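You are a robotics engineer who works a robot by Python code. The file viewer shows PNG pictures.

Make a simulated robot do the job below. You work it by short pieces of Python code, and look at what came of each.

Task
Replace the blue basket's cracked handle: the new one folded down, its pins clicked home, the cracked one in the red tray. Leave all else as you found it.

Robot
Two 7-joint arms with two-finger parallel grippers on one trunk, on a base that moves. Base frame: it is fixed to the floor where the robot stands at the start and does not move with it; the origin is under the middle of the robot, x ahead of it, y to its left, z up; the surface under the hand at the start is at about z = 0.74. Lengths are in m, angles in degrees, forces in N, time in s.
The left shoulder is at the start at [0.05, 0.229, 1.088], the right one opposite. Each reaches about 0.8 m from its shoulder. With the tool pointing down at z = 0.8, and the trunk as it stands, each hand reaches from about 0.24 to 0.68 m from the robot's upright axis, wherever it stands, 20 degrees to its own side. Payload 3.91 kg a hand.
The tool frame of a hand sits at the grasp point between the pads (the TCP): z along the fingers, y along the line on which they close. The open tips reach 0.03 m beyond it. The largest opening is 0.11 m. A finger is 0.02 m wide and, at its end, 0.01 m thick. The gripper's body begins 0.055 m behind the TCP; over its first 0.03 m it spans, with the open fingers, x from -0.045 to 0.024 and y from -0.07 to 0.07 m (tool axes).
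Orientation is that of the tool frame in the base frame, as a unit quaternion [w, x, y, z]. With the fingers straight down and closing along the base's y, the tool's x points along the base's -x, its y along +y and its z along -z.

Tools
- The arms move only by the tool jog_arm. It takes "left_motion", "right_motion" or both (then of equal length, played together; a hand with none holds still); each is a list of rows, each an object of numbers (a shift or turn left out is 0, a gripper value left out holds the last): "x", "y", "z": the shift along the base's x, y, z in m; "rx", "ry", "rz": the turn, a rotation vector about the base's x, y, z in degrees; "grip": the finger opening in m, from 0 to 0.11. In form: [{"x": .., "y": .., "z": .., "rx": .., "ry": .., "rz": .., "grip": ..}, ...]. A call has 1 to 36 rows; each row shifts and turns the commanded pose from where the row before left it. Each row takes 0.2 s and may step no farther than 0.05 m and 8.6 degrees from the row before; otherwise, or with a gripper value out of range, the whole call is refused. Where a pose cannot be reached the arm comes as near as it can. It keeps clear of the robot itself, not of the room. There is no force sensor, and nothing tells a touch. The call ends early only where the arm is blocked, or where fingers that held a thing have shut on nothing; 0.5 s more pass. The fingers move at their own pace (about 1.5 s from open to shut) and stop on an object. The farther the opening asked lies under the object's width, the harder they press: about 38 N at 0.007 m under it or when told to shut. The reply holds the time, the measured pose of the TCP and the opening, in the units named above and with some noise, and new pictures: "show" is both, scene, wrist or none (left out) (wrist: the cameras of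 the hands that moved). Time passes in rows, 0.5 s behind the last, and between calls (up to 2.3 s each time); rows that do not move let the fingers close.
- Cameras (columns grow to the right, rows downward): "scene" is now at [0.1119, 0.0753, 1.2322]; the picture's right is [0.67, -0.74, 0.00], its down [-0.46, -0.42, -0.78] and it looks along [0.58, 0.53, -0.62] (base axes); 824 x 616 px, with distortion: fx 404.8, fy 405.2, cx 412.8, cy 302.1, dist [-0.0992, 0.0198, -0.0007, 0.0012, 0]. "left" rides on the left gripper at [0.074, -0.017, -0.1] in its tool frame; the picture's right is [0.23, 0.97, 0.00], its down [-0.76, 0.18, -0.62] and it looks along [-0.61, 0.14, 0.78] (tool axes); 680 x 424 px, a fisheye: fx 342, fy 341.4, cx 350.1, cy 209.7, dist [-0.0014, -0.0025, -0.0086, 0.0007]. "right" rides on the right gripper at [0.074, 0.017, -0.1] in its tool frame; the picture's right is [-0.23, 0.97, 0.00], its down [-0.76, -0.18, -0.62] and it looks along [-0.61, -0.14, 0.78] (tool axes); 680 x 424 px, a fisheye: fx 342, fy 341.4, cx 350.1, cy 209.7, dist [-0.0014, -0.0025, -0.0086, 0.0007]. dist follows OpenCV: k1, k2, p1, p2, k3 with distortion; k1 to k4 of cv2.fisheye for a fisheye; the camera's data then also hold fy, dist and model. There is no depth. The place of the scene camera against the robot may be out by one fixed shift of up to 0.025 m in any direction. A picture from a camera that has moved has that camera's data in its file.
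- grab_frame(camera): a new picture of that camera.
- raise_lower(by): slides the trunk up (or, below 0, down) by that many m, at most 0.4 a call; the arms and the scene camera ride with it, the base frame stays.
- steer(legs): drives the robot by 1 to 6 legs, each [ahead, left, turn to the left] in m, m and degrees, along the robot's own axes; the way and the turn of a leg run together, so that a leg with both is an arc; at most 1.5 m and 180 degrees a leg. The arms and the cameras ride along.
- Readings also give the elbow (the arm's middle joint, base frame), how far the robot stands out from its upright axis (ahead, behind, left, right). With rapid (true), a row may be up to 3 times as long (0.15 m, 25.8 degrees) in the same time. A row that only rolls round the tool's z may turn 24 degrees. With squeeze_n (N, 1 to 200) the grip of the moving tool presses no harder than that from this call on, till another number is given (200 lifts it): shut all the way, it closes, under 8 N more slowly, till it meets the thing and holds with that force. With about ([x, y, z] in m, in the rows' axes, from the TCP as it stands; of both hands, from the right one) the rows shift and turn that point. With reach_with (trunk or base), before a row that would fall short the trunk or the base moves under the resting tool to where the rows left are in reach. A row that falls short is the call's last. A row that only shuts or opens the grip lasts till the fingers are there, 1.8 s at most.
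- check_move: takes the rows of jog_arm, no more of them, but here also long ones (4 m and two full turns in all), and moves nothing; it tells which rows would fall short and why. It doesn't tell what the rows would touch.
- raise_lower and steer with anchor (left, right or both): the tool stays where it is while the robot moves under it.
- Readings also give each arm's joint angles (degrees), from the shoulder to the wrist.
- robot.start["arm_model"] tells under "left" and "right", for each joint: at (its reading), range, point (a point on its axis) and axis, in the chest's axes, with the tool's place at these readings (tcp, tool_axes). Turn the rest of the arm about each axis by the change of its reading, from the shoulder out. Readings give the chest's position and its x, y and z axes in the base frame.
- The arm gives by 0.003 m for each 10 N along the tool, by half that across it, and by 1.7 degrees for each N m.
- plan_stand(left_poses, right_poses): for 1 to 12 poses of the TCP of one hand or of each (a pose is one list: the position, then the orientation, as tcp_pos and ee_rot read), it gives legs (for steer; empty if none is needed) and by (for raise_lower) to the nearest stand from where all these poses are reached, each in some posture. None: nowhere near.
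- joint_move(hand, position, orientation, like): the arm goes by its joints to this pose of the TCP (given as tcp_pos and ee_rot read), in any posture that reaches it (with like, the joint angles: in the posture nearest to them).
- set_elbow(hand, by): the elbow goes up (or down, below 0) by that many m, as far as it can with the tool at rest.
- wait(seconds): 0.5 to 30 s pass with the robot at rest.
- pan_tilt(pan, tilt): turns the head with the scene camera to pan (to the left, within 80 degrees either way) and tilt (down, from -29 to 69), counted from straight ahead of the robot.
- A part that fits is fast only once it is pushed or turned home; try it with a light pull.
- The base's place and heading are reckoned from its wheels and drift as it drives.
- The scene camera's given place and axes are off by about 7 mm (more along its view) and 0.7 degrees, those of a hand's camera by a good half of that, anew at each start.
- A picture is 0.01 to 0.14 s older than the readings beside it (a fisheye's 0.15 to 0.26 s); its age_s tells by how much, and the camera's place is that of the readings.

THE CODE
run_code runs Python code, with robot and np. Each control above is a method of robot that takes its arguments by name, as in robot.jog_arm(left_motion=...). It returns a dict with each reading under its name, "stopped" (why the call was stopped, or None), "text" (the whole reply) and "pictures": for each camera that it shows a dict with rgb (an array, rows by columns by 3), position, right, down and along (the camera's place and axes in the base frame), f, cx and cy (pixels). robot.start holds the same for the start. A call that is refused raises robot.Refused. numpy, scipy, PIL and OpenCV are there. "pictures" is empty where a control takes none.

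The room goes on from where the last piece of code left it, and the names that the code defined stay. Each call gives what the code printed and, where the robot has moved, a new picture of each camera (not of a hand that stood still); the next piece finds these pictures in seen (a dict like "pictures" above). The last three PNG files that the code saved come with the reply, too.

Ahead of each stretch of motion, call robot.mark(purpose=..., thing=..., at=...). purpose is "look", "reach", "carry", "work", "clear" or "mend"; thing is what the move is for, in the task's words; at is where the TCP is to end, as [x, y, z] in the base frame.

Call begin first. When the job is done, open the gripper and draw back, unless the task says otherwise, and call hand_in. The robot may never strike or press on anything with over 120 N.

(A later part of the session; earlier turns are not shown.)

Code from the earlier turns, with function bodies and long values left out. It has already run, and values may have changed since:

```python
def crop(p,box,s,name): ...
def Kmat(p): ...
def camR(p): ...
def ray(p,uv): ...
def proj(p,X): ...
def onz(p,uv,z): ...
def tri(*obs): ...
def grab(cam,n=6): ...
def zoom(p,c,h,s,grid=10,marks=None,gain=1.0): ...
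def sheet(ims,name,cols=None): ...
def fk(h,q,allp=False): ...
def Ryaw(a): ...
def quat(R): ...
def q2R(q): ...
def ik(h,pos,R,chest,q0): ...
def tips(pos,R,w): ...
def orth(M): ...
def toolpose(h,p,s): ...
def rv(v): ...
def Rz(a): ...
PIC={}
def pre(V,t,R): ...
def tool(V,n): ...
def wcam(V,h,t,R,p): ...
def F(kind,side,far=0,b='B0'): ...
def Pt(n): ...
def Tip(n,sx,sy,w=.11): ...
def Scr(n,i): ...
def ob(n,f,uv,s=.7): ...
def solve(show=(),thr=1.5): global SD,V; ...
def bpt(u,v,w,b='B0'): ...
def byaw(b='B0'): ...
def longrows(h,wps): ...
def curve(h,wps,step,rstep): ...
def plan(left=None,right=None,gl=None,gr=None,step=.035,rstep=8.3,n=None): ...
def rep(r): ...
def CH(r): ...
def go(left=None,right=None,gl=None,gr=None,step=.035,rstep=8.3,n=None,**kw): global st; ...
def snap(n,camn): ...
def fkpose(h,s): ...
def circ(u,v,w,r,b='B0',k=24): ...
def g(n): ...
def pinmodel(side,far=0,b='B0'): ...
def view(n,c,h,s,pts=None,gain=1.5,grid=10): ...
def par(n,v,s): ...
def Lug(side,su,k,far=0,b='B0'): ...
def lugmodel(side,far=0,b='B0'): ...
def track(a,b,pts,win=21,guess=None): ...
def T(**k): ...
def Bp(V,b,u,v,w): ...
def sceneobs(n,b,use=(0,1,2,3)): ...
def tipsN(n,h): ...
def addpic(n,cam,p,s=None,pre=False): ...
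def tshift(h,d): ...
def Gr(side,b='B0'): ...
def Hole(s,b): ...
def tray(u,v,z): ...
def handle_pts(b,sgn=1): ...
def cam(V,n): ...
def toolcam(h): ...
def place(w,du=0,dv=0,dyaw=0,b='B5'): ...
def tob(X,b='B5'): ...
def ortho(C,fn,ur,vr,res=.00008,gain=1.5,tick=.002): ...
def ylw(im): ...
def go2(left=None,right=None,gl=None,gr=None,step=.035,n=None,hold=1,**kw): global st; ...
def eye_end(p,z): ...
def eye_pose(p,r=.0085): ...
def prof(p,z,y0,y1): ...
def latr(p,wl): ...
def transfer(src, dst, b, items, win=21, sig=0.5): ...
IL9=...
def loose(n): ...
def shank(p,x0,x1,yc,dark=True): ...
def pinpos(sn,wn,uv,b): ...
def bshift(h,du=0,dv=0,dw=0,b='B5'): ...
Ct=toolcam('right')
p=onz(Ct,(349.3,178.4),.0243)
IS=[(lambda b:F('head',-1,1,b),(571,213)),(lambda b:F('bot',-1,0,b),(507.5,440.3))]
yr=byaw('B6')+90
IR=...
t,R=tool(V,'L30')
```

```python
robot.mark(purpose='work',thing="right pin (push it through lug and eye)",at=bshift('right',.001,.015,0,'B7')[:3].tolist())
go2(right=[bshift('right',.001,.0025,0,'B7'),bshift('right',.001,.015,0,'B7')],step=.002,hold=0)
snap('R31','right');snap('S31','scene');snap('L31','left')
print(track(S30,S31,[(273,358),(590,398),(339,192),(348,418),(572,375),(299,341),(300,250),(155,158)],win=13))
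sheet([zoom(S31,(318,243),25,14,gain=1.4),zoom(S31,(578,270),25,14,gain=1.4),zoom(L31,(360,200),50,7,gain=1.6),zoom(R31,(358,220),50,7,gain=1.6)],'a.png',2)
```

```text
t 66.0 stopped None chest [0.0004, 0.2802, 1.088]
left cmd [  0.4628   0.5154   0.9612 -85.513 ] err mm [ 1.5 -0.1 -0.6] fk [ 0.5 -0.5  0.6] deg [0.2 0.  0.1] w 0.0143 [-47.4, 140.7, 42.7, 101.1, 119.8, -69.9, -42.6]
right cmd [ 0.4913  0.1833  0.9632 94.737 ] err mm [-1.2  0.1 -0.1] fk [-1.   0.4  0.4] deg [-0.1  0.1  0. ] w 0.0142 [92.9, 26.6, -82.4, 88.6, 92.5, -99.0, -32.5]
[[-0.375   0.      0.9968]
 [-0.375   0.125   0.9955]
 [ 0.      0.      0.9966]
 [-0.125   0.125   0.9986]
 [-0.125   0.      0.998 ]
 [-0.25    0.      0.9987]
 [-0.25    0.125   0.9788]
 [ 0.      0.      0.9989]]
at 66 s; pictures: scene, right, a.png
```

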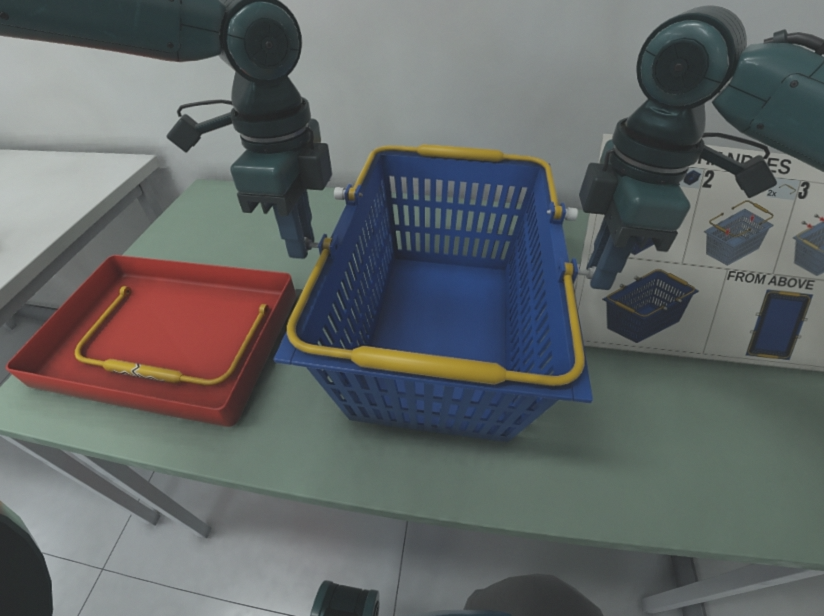

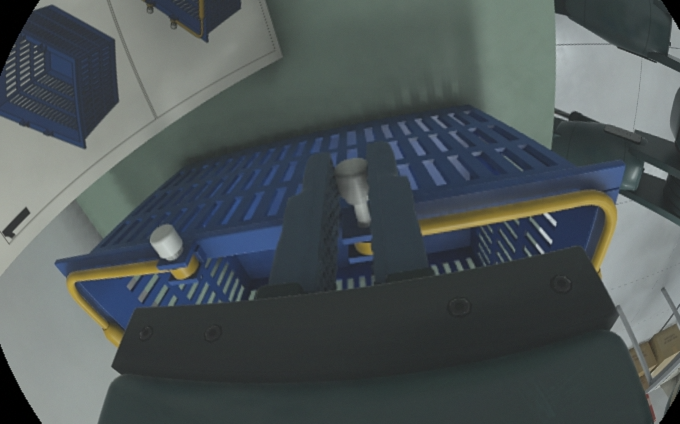

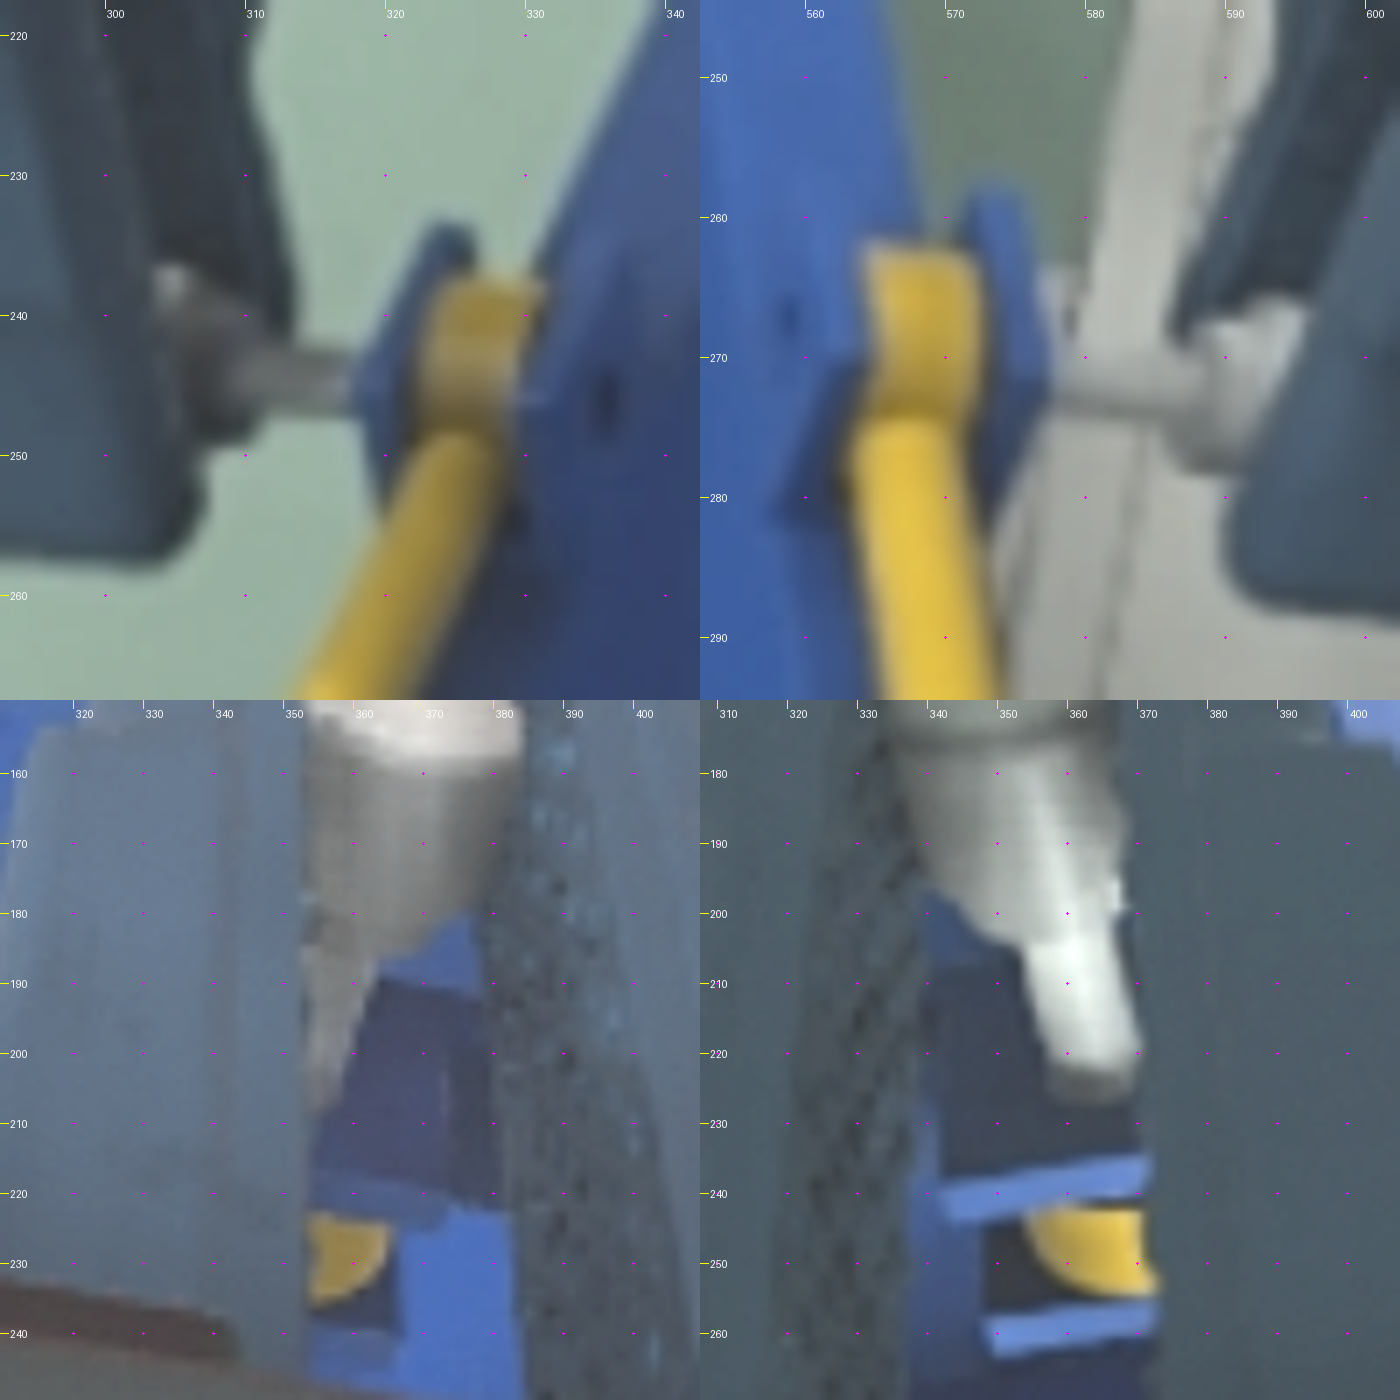

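```python
robot.mark(purpose='work',thing="both pins (press them home against each other)",at=bshift('right',0,.016,0,'B7')[:3].tolist())
go2(right=[bshift('right',0,.0065,0,'B7')],left=[bshift('left',0,-.0065,0,'B7')],step=.0016,hold=1)
def look(k):
    snap('R%d'%k,'right');snap('S%d'%k,'scene');snap('L%d'%k,'left')
    S,L,R=[PIC[c+str(k)]['p'] for c in 'SLR']
    print(track(S30,S,[(273,358),(590,398),(339,192),(348,418),(572,375),(299,341),(155,158)],win=13))
    sheet([zoom(S,(322,243),25,14,gain=1.4),zoom(S,(574,270),25,14,gain=1.4),zoom(L,(360,188),50,7,gain=1.6),zoom(R,(358,205),50,7,gain=1.6)],'a.png',2)
look(32)
```

```text
t 67.5 stopped None chest [0.0, 0.28, 1.0932]
left cmd [  0.4634   0.5089   0.9612 -85.513 ] err mm [0.8 1.1 0.2] fk [ 0.8  0.2 -3.5] deg [ 0.2 -0.1  0.1] w 0.0143 [-48.0, 141.6, 42.8, 101.2, 119.6, -69.0, -41.6]
right cmd [ 0.4908  0.1898  0.9632 94.737 ] err mm [-1.5  0.4  0.2] fk [-0.8  0.2 -4.1] deg [-0.2 -0.   0. ] w 0.0142 [92.6, 25.7, -82.8, 88.4, 92.1, -98.5, -31.7]
[[ 0.375   2.375   0.9934]
 [-2.625   2.875   0.9946]
 [ 0.      3.      0.9848]
 [-0.375   1.125   0.9892]
 [-1.875   2.125   0.9962]
 [ 0.875   2.875   0.9977]
 [ 1.125   1.5     0.9886]]
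at 68 s; pictures: scene, right, left, a.png
```

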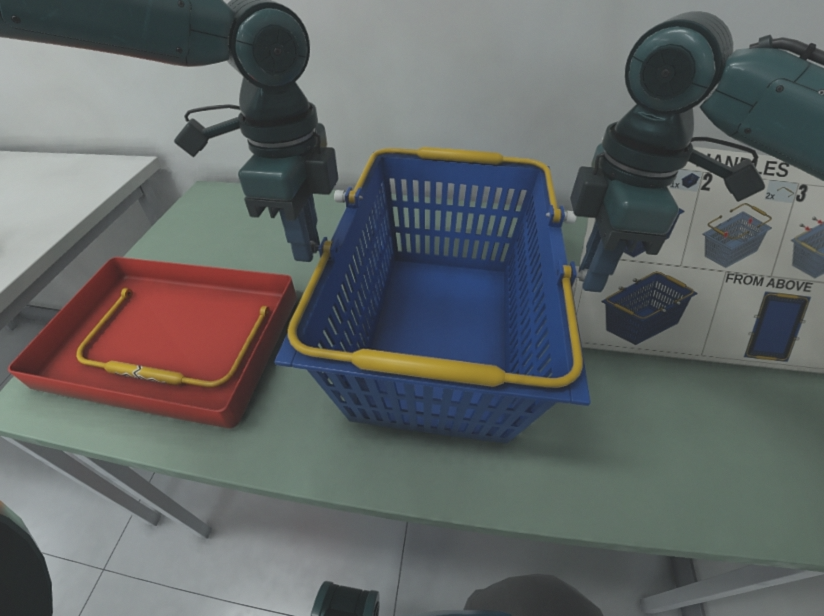

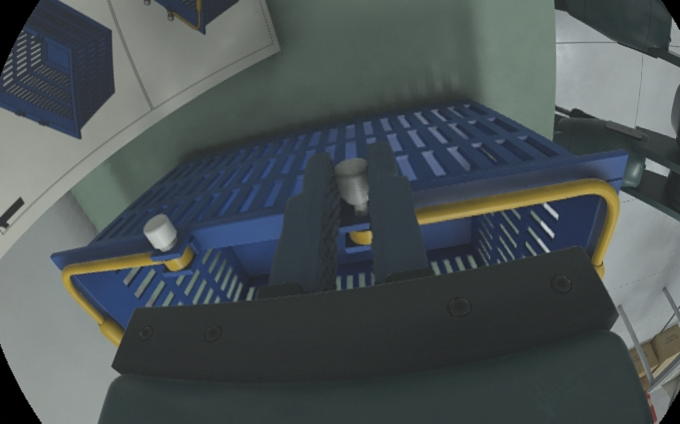

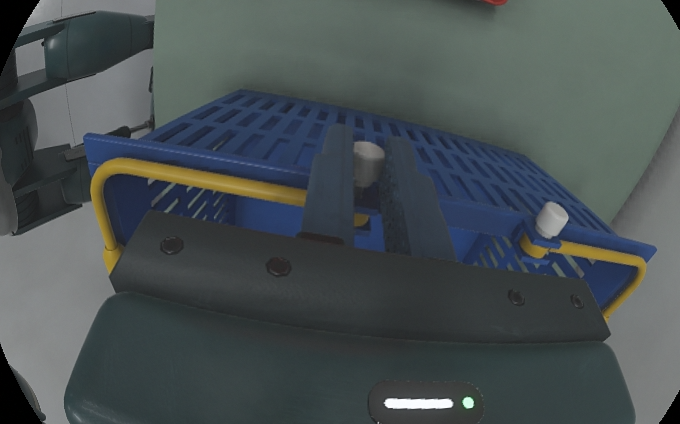

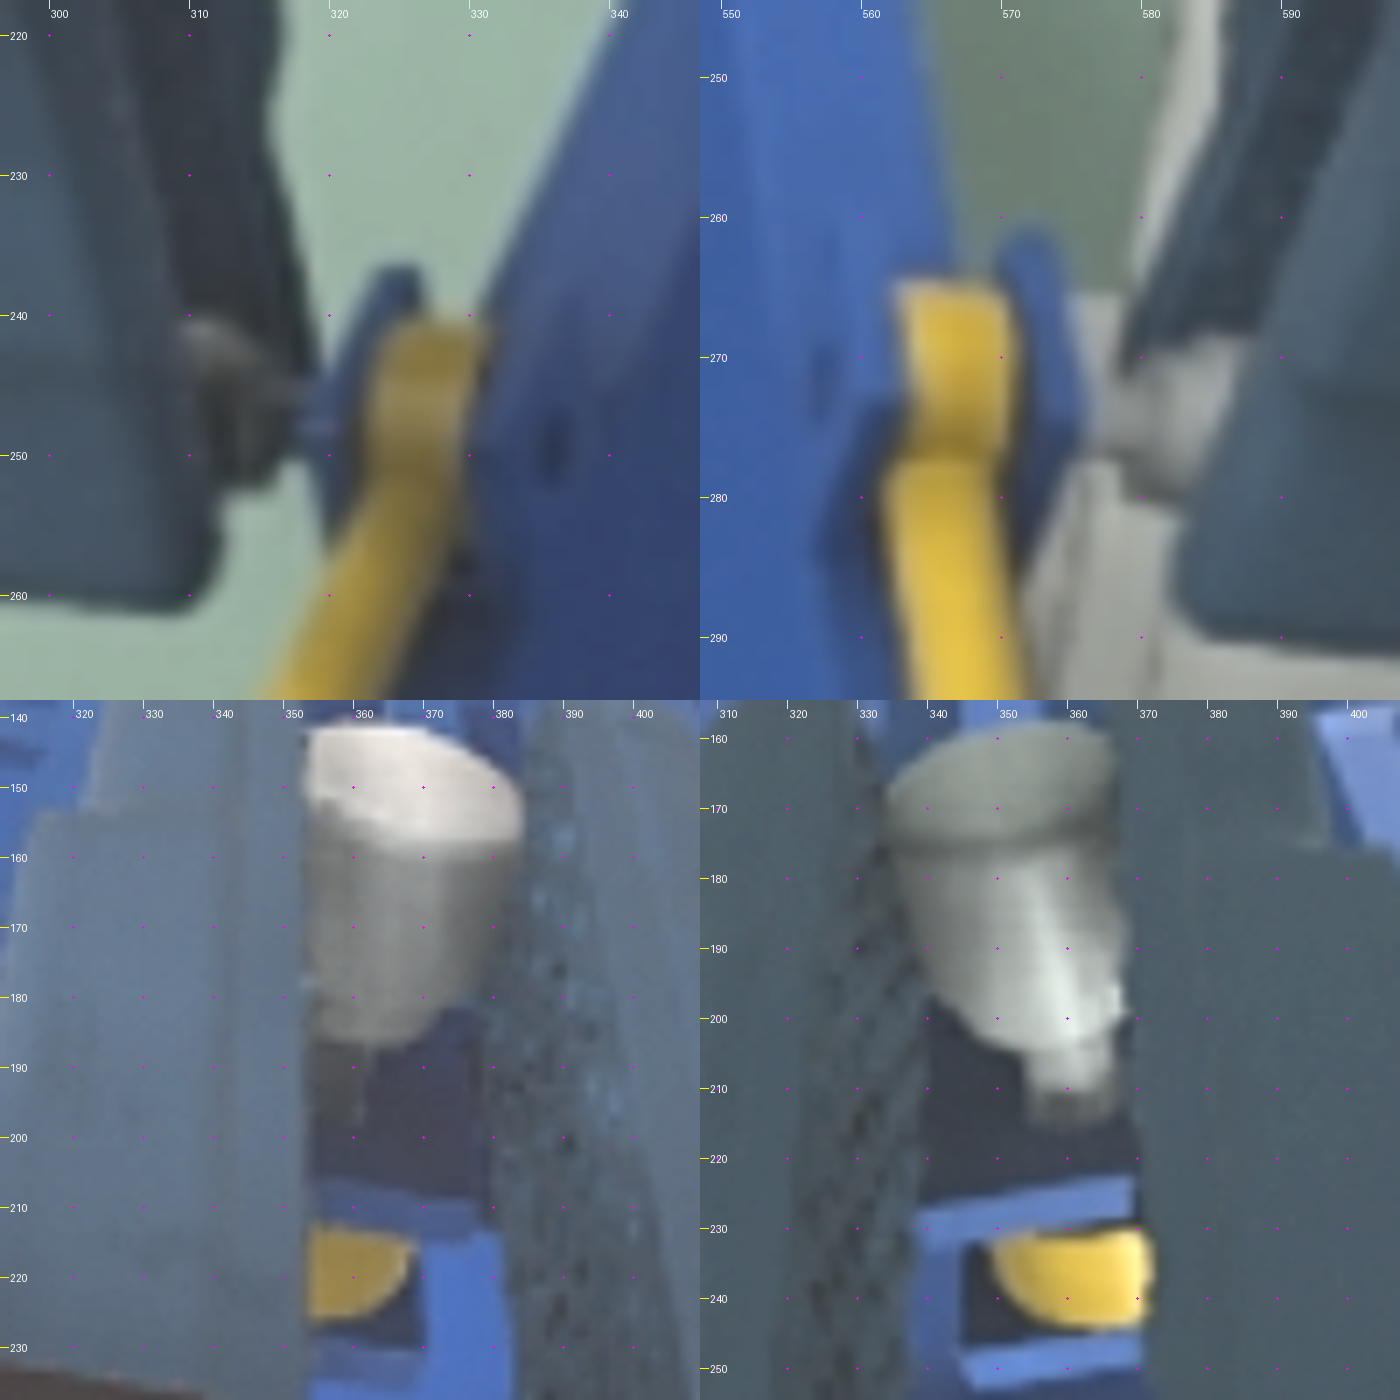

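```python
def CH(r): return np.array([0,.2805,r['chest position'][2]])
go2(right=[bshift('right',0,.0105,0,'B7')],left=[bshift('left',0,-.0105,0,'B7')],step=.0018,hold=1)
look(33)
sheet([zoom(S6,(322,243),25,14,gain=1.4),zoom(S15,(574,270),25,14,gain=1.4),zoom(L6,(360,188),50,7,gain=1.6),zoom(R15,(358,205),50,7,gain=1.6)],'b.png',2)
```

```text
t 69.2 stopped None chest [-0.0009, 0.28, 1.091]
left cmd [  0.4643   0.4985   0.9612 -85.513 ] err mm [1.6 2.2 0.5] fk [ 1.1  2.9 -0.7] deg [ 0.6 -0.1  0.5] w 0.0143 [-50.3, 141.4, 46.4, 100.8, 117.8, -71.0, -39.6]
right cmd [ 0.4899  0.2002  0.9632 94.737 ] err mm [ 0.1 -3.1  0.3] fk [-0.2 -2.2 -0.7] deg [-0.6 -0.2  0. ] w 0.0142 [92.8, 24.2, -82.8, 87.6, 92.0, -98.9, -31.1]
[[ 0.625   1.75    0.9973]
 [-2.375   2.125   0.9948]
 [ 3.375   3.25    0.7305]
 [-0.125   0.875   0.9923]
 [-1.625   1.5     0.9963]
 [ 0.75    2.      0.9966]
 [ 1.125   1.375   0.9928]]
at 69 s; pictures: scene, right, left, a.png, b.png
```

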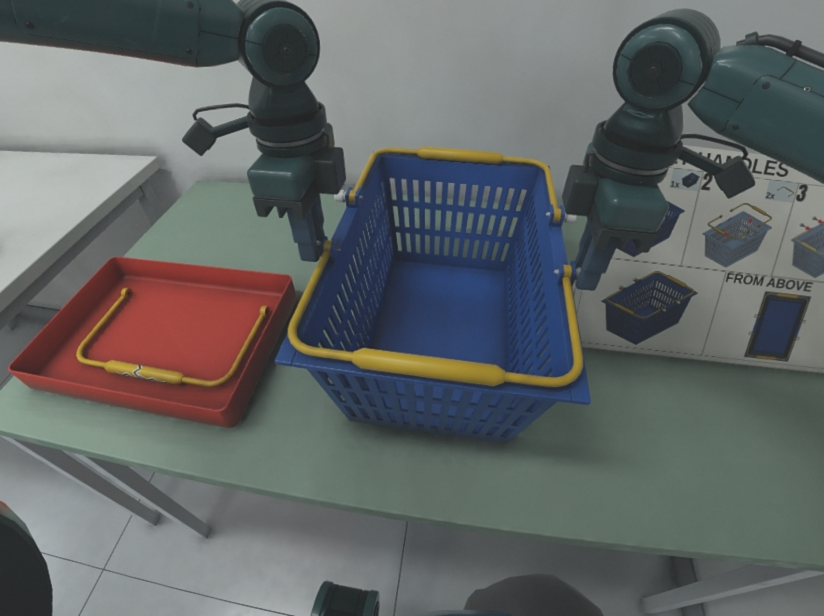

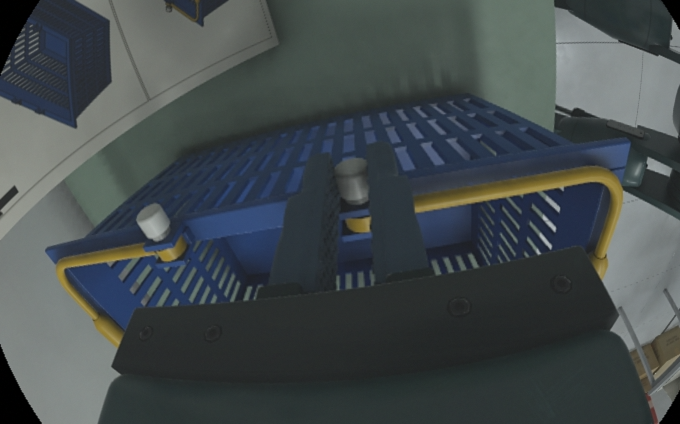

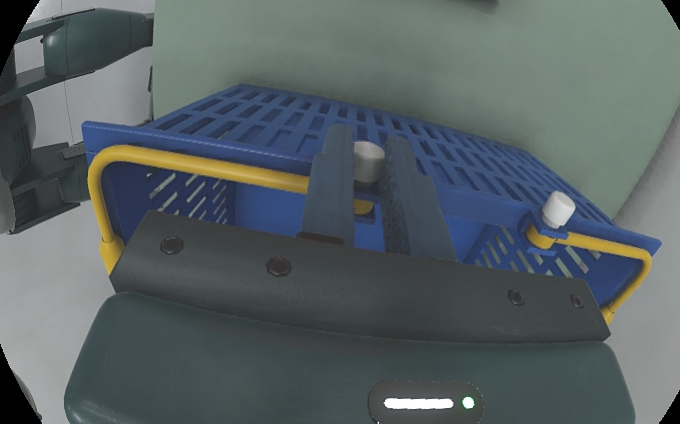

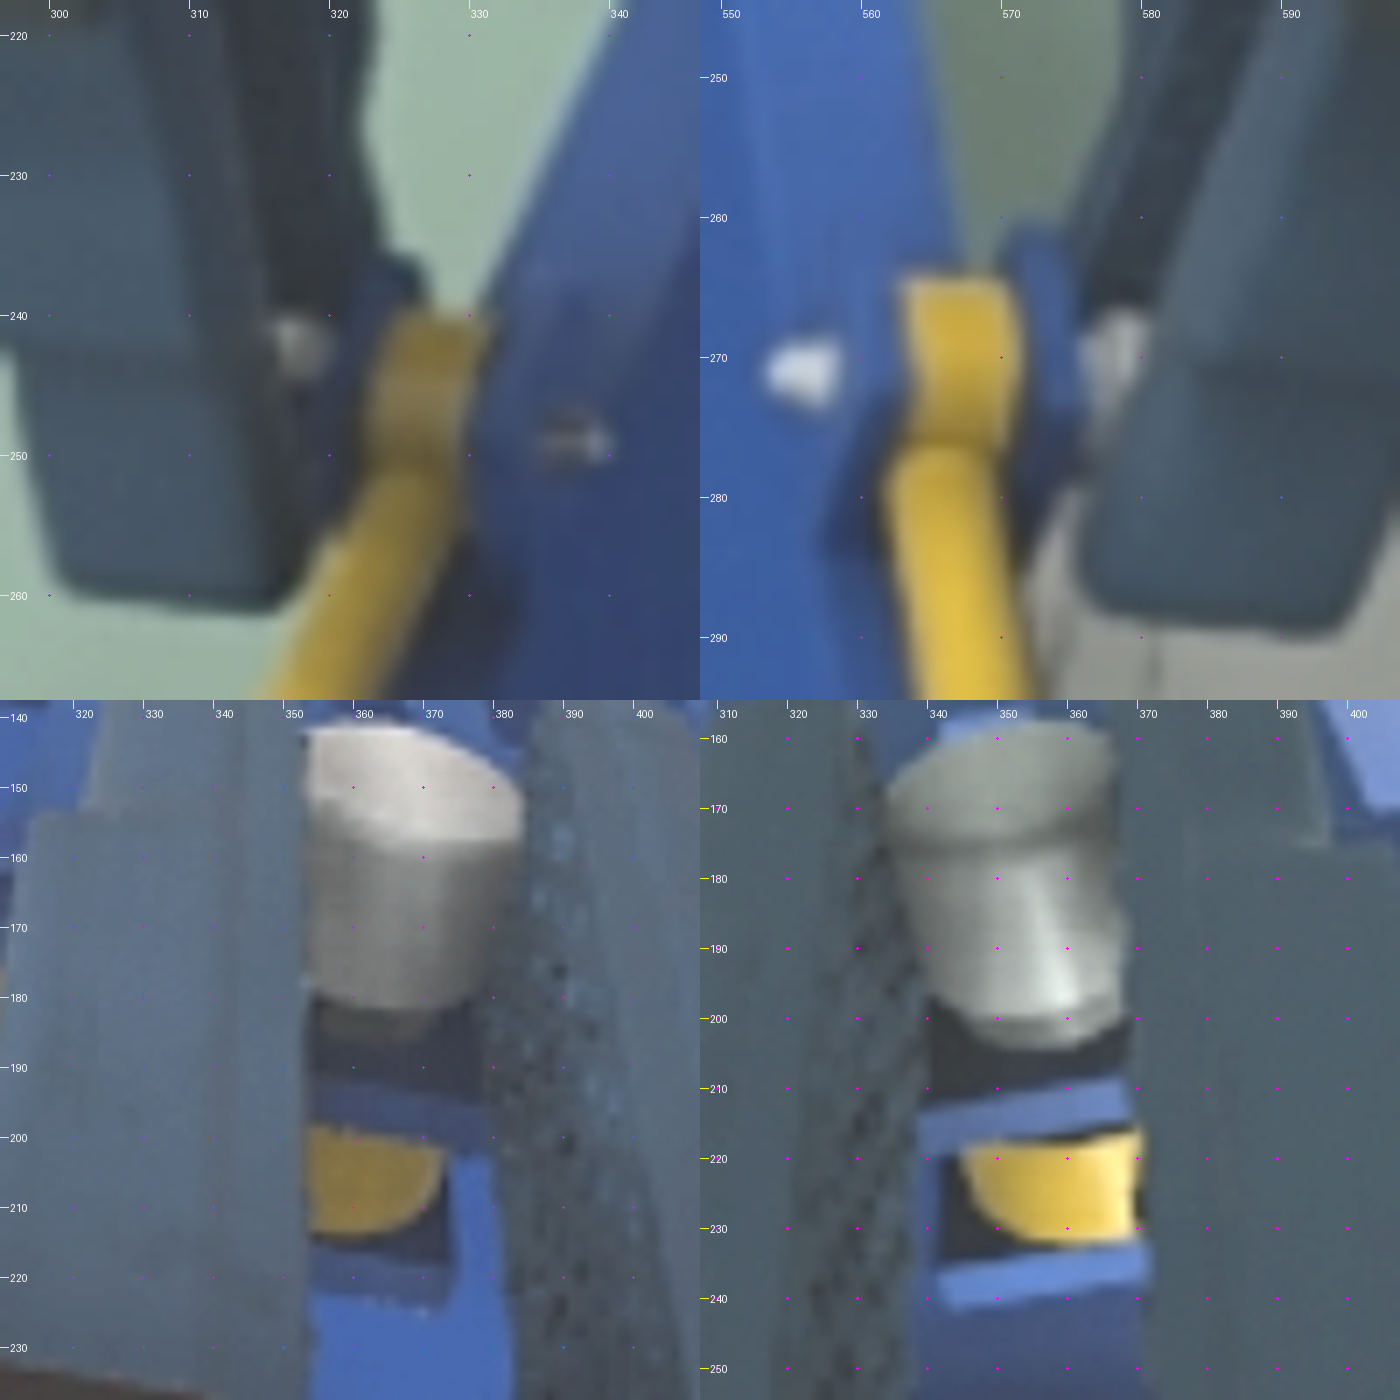

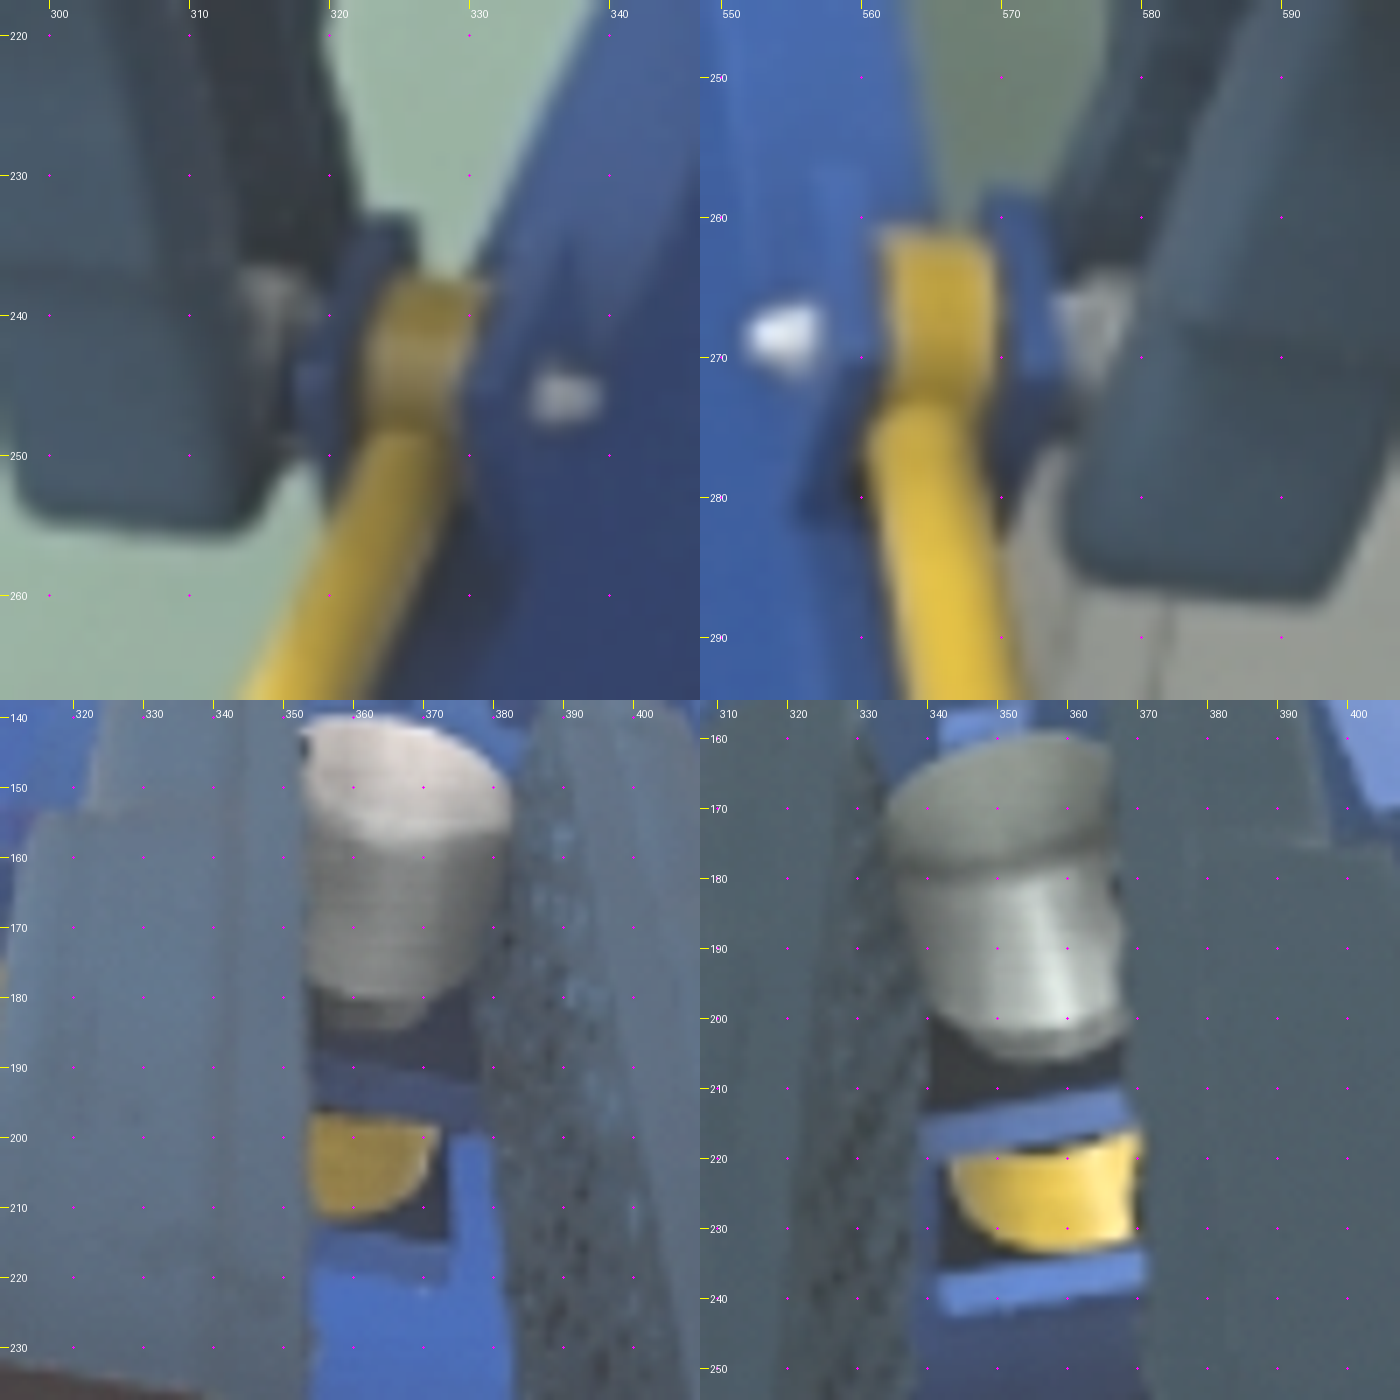

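```python
go2(right=[bshift('right',0,.0025,0,'B7')],left=[bshift('left',0,-.0025,0,'B7')],step=.0015,hold=1)
look(34)
def gaps(L,R):
    out=[]
    for p,x in((L,362),(R,355)):
        c=p['rgb'][:,x-3:x+4].astype(float).mean(1); out.append(c)
    return out
print(track(L33,L34,[(368,145),(364,182),(366,212),(557,207)],win=13))
print(track(R33,R34,[(352,162),(355,200),(352,234),(152,221)],win=13))
print(track(L6,L34,[(368,145),(364,182),(366,212),(555,205)],win=13))
print(track(R15,R34,[(352,162),(355,200),(350,238),(152,221)],win=13))
```

```text
t 70.2 stopped None chest [-0.0011, 0.28, 1.091]
left cmd [  0.4645   0.496    0.9612 -85.513 ] err mm [1.4 4.3 0.6] fk [ 0.9  4.9 -0.5] deg [0.8 0.  0.5] w 0.0143 [-50.3, 141.8, 46.4, 100.7, 117.7, -71.3, -39.3]
right cmd [ 0.4897  0.2027  0.9632 94.737 ] err mm [ 0.2 -5.2  0.4] fk [ 0.5 -4.5 -1.2] deg [-1.   0.1 -0.1] w 0.0142 [92.8, 23.9, -82.9, 87.3, 91.8, -99.2, -30.9]
[[ 0.75    1.625   0.9937]
 [-2.25    2.125   0.9941]
 [ 3.75    3.75    0.6587]
 [ 0.125   0.875   0.9932]
 [-1.625   1.5     0.9963]
 [ 1.      2.      0.9978]
 [ 1.25    1.375   0.9935]]
[[ 0.25    0.      0.9968]
 [-0.25    0.      0.9899]
 [ 0.375  -1.      0.9843]
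 [ 0.375  -0.625   0.9954]]
[[ 0.      0.      0.994 ]
 [-0.125  -0.125   0.9871]
 [-0.125  -0.875   0.9852]
 [-0.5    -0.625   0.9983]]
[[-0.5     0.625   0.959 ]
 [ 0.75    1.375   0.9819]
 [ 0.75    2.25    0.9725]
 [ 4.125   2.625   0.99  ]]
[[ 1.     -0.875   0.7939]
 [-0.25   -2.125   0.9873]
 [ 1.375  -1.875   0.9844]
 [-0.5    -1.      0.9976]]
at 70 s; pictures: scene, a.png
```

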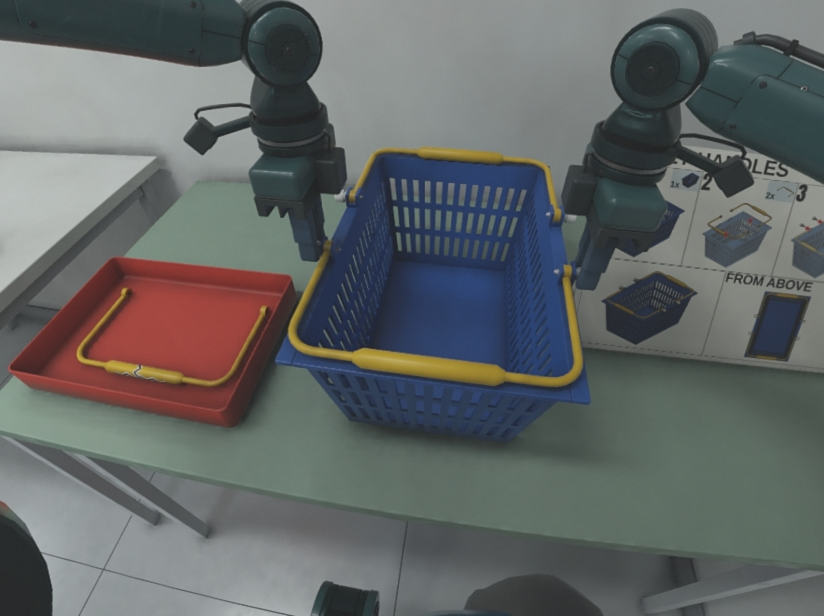

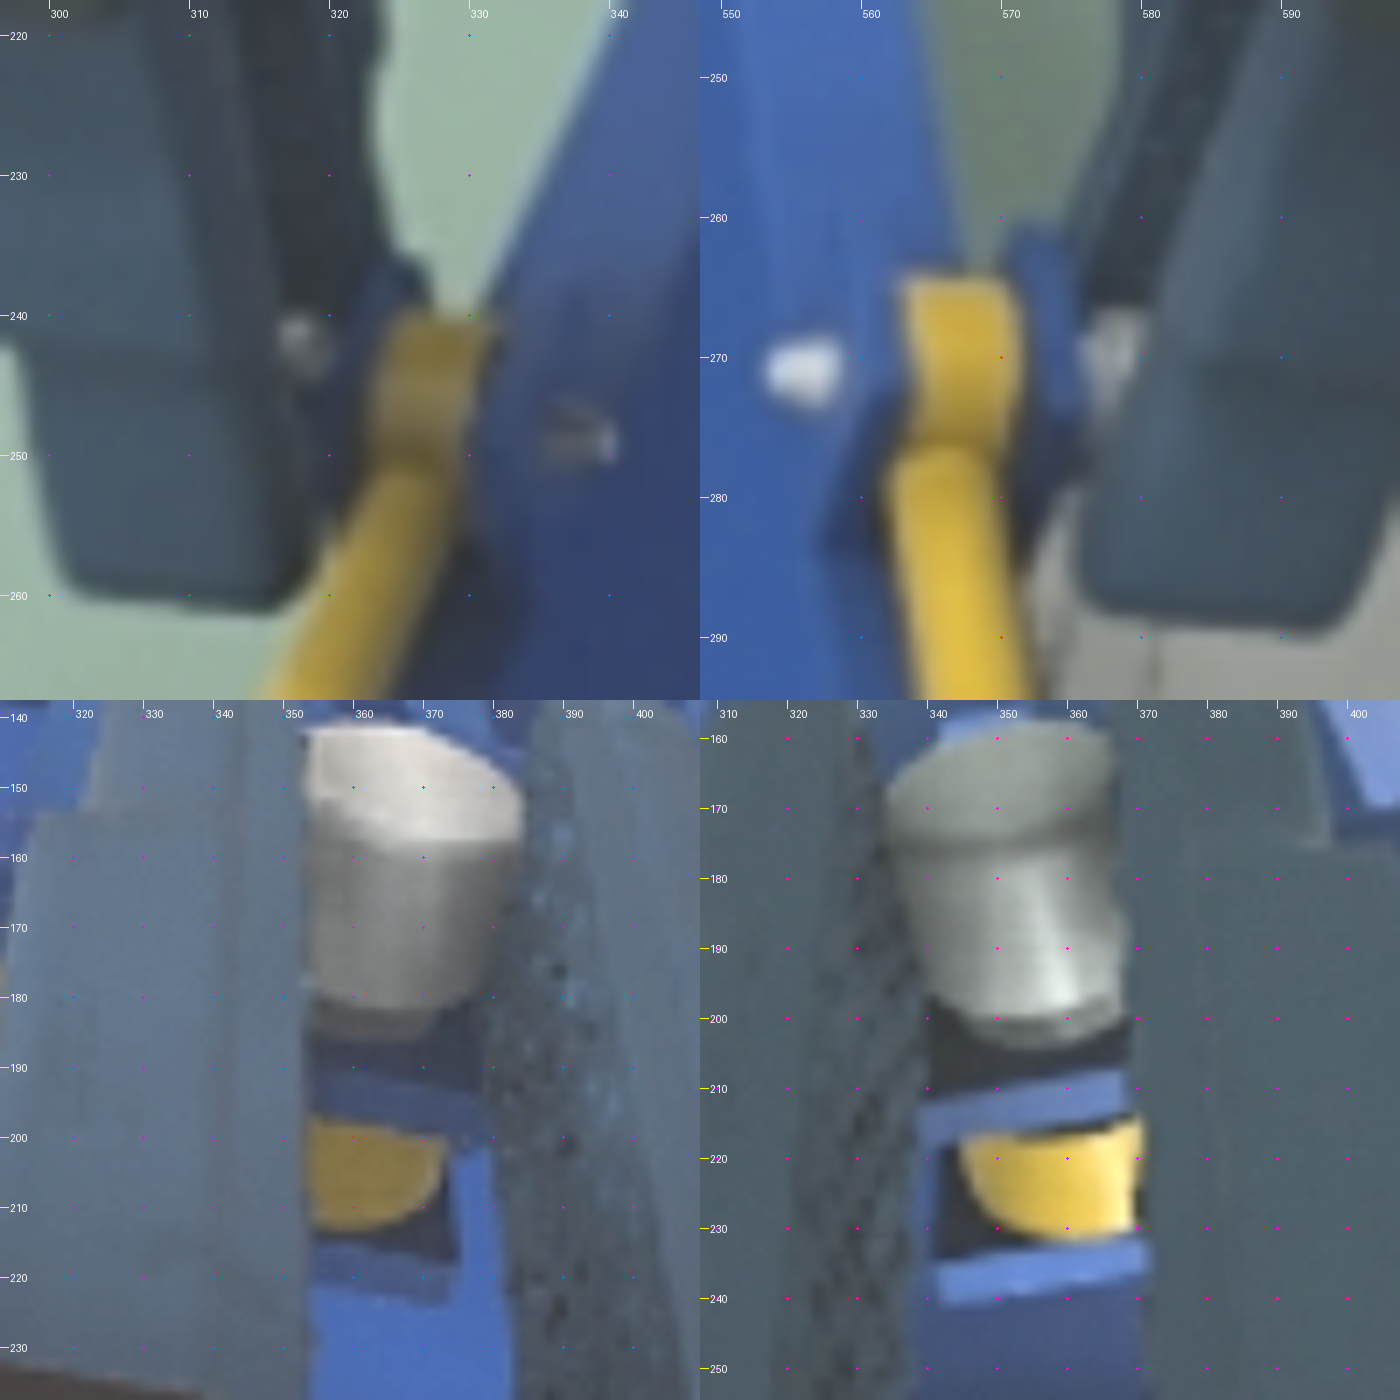

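```python
robot.mark(purpose='work',thing="both pins (try them with a light pull)",at=bshift('right',0,-.007,0,'B7')[:3].tolist())
go2(right=[bshift('right',0,-.007,0,'B7')],left=[bshift('left',0,.007,0,'B7')],step=.0025,hold=2)
look(35)
print(track(L34,L35,[(368,145),(364,182),(366,212),(557,207)],win=13))
print(track(R34,R35,[(352,162),(355,200),(352,234),(152,221)],win=13))
```

```text
t 71.5 stopped None chest [-0.0005, 0.2799, 1.091]
left cmd [  0.4639   0.5029   0.9612 -85.513 ] err mm [ 2.  -2.   0.2] fk [ 0.9 -1.  -1.2] deg [-0.2 -0.1  0.3] w 0.0143 [-50.3, 140.9, 46.4, 101.0, 117.9, -70.7, -39.9]
right cmd [ 0.4903  0.1957  0.9632 94.737 ] err mm [-0.8  1.4 -0. ] fk [-1.1  2.6 -0.6] deg [ 0.1 -0.1  0. ] w 0.0142 [92.6, 24.6, -82.5, 88.1, 92.0, -98.4, -31.1]
[[ 0.      2.      0.998 ]
 [-2.75    2.875   0.9946]
 [ 3.      3.      0.7912]
 [-0.5     1.      0.9904]
 [-2.      2.125   0.9972]
 [ 0.125   2.25    0.9979]
 [ 1.125   1.25    0.9927]]
[[ 0.      0.      0.9903]
 [ 0.5     0.      0.9922]
 [-0.25    0.375   0.989 ]
 [ 0.      0.      0.9967]]
[[ 0.      0.      0.9095]
 [-0.125   0.      0.9984]
 [-0.25    0.      0.9963]
 [ 0.     -0.375   0.9979]]
at 72 s; pictures: scene, a.png
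```

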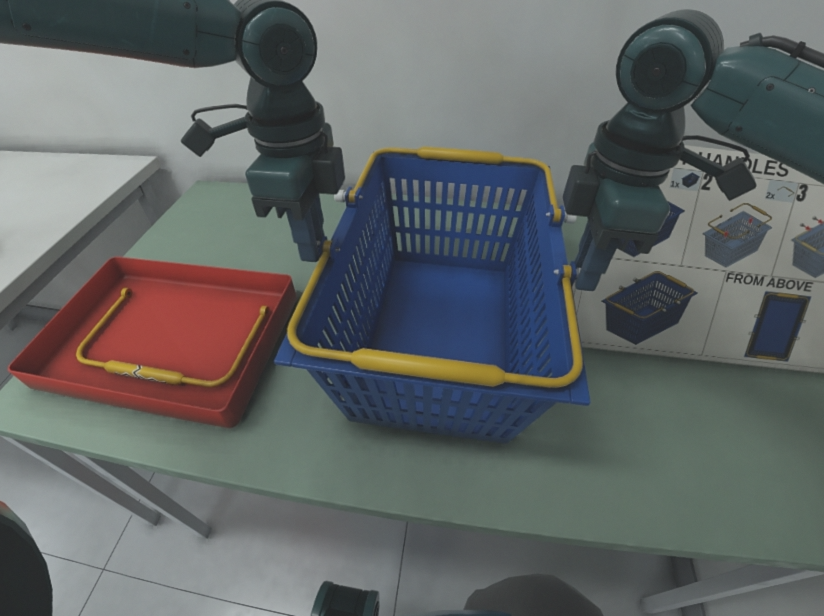

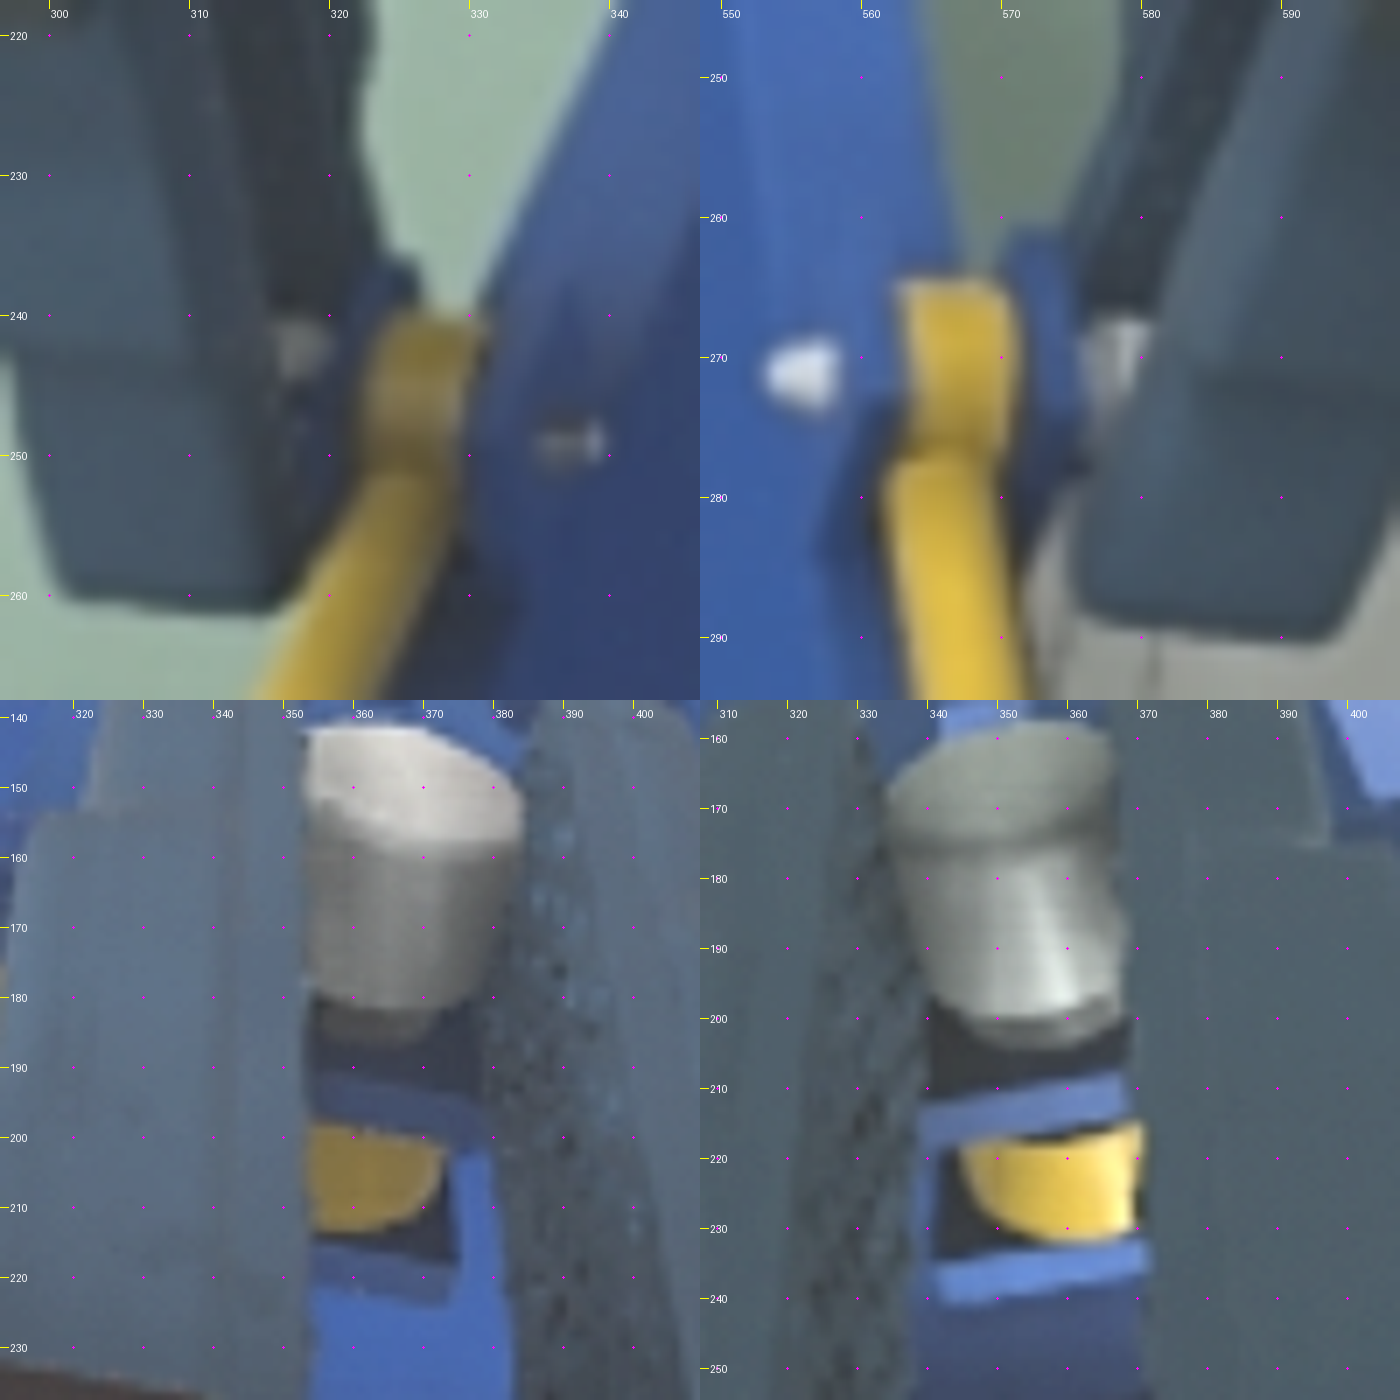

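```python
robot.mark(purpose='clear',thing="both pins",at=bshift('right',-.04,-.05,.085,'B7')[:3].tolist())
go2(right=[bshift('right',0,.001,0,'B7')],left=[bshift('left',0,-.001,0,'B7')],gl=.045,gr=.045,n=1,hold=2)
snap('R36','right');snap('S36','scene');snap('L36','left')
par('B8',V['B7'],1)
for n in('R36','S36','L36'): loose(n)
IR2=[(lambda b:F('rim',-1,0,b),(631,143.7)),(lambda b:F('rim',-1,1,b),(44,250)),(lambda b:F('head',-1,1,b),(152.5,220.8)),(lambda b:Lug(-1,1,2,0,b),(341.3,236.6))]
IL2=[(lambda b:F('rim',1,0,b),(87.2,123)),(lambda b:F('rim',1,1,b),(659.3,239.8)),(lambda b:F('head',1,1,b),(555.8,204.2)),(lambda b:Lug(1,1,2,0,b),(376,214.3)),(lambda b:Lug(1,-1,2,0,b),(330.7,206))]
transfer('R15','R36','B8',IR2,11);transfer('L5','L36','B8',IL2,11);sceneobs('S36','B8',(0,1,2))
solve(['B0','B8'])
ims=[]
for n,b,s in(('L5','B0',1),('L36','B8',1),('R10','B3',-1),('R36','B8',-1)):
    ims.append(ortho(cam(V,n),lambda a,c:bpt(a,s*c,0,b),(-.014,.014),(.112,.166),.00007,1.5)[0])
sheet(ims,'a.png')
```

```text
t 72.2 stopped None chest [-0.0006, 0.28, 1.091]
left cmd [  0.464    0.502    0.9612 -85.513 ] err mm [ 0.5  1.4 -1.5] fk [ 1.  -0.  -1.9] deg [-0.2 -0.   0.3] w 0.0453 [-50.4, 140.9, 46.4, 101.0, 117.8, -70.6, -39.9]
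right cmd [ 0.4902  0.1967  0.9632 94.737 ] err mm [-1.7  1.8 -0. ] fk [-1.4  1.1 -1.3] deg [ 0.1 -0.1  0. ] w 0.0452 [92.5, 24.7, -82.5, 88.2, 92.0, -98.4, -31.1]
R36 [[1.09, 0.21, 1.0], [-0.47, 0.53, 1.0], [-0.65, 0.63, 1.0], [0.14, 0.84, 0.92]]
L36 [[-7.92, 2.28, 0.99], [3.36, 4.25, 1.0], [4.13, 5.22, 0.99], [-0.9, 6.63, 0.99], [-4.32, 12.58, 0.85]]
[[ 0.      3.625   0.9962]
 [-0.875   4.5     0.995 ]
 [-0.25    2.375   0.9882]
 [ 2.25    3.5     0.6976]]
res S3 [509.  440.3] [-1.8  0. ]
res R9 [311.  184.3] [-0.5  1.5]
res L36 [ 79.2819 125.2816] [-0.7  1.7]
res L36 [375.0955 220.9349] [-0.2  1.7]
res L36 [326.3833 218.5807] [ 0.8 -4.4]
rms 0.40140597385052473
B0 [0.4785 0.3506 0.9393 0.0822] [0.0003 0.0003 0.0006 0.0011]
B8 [0.4765 0.3502 0.9413 0.0805] [0.0011 0.0011 1.     0.0017]
at 72 s; pictures: scene, right, left, a.png
```

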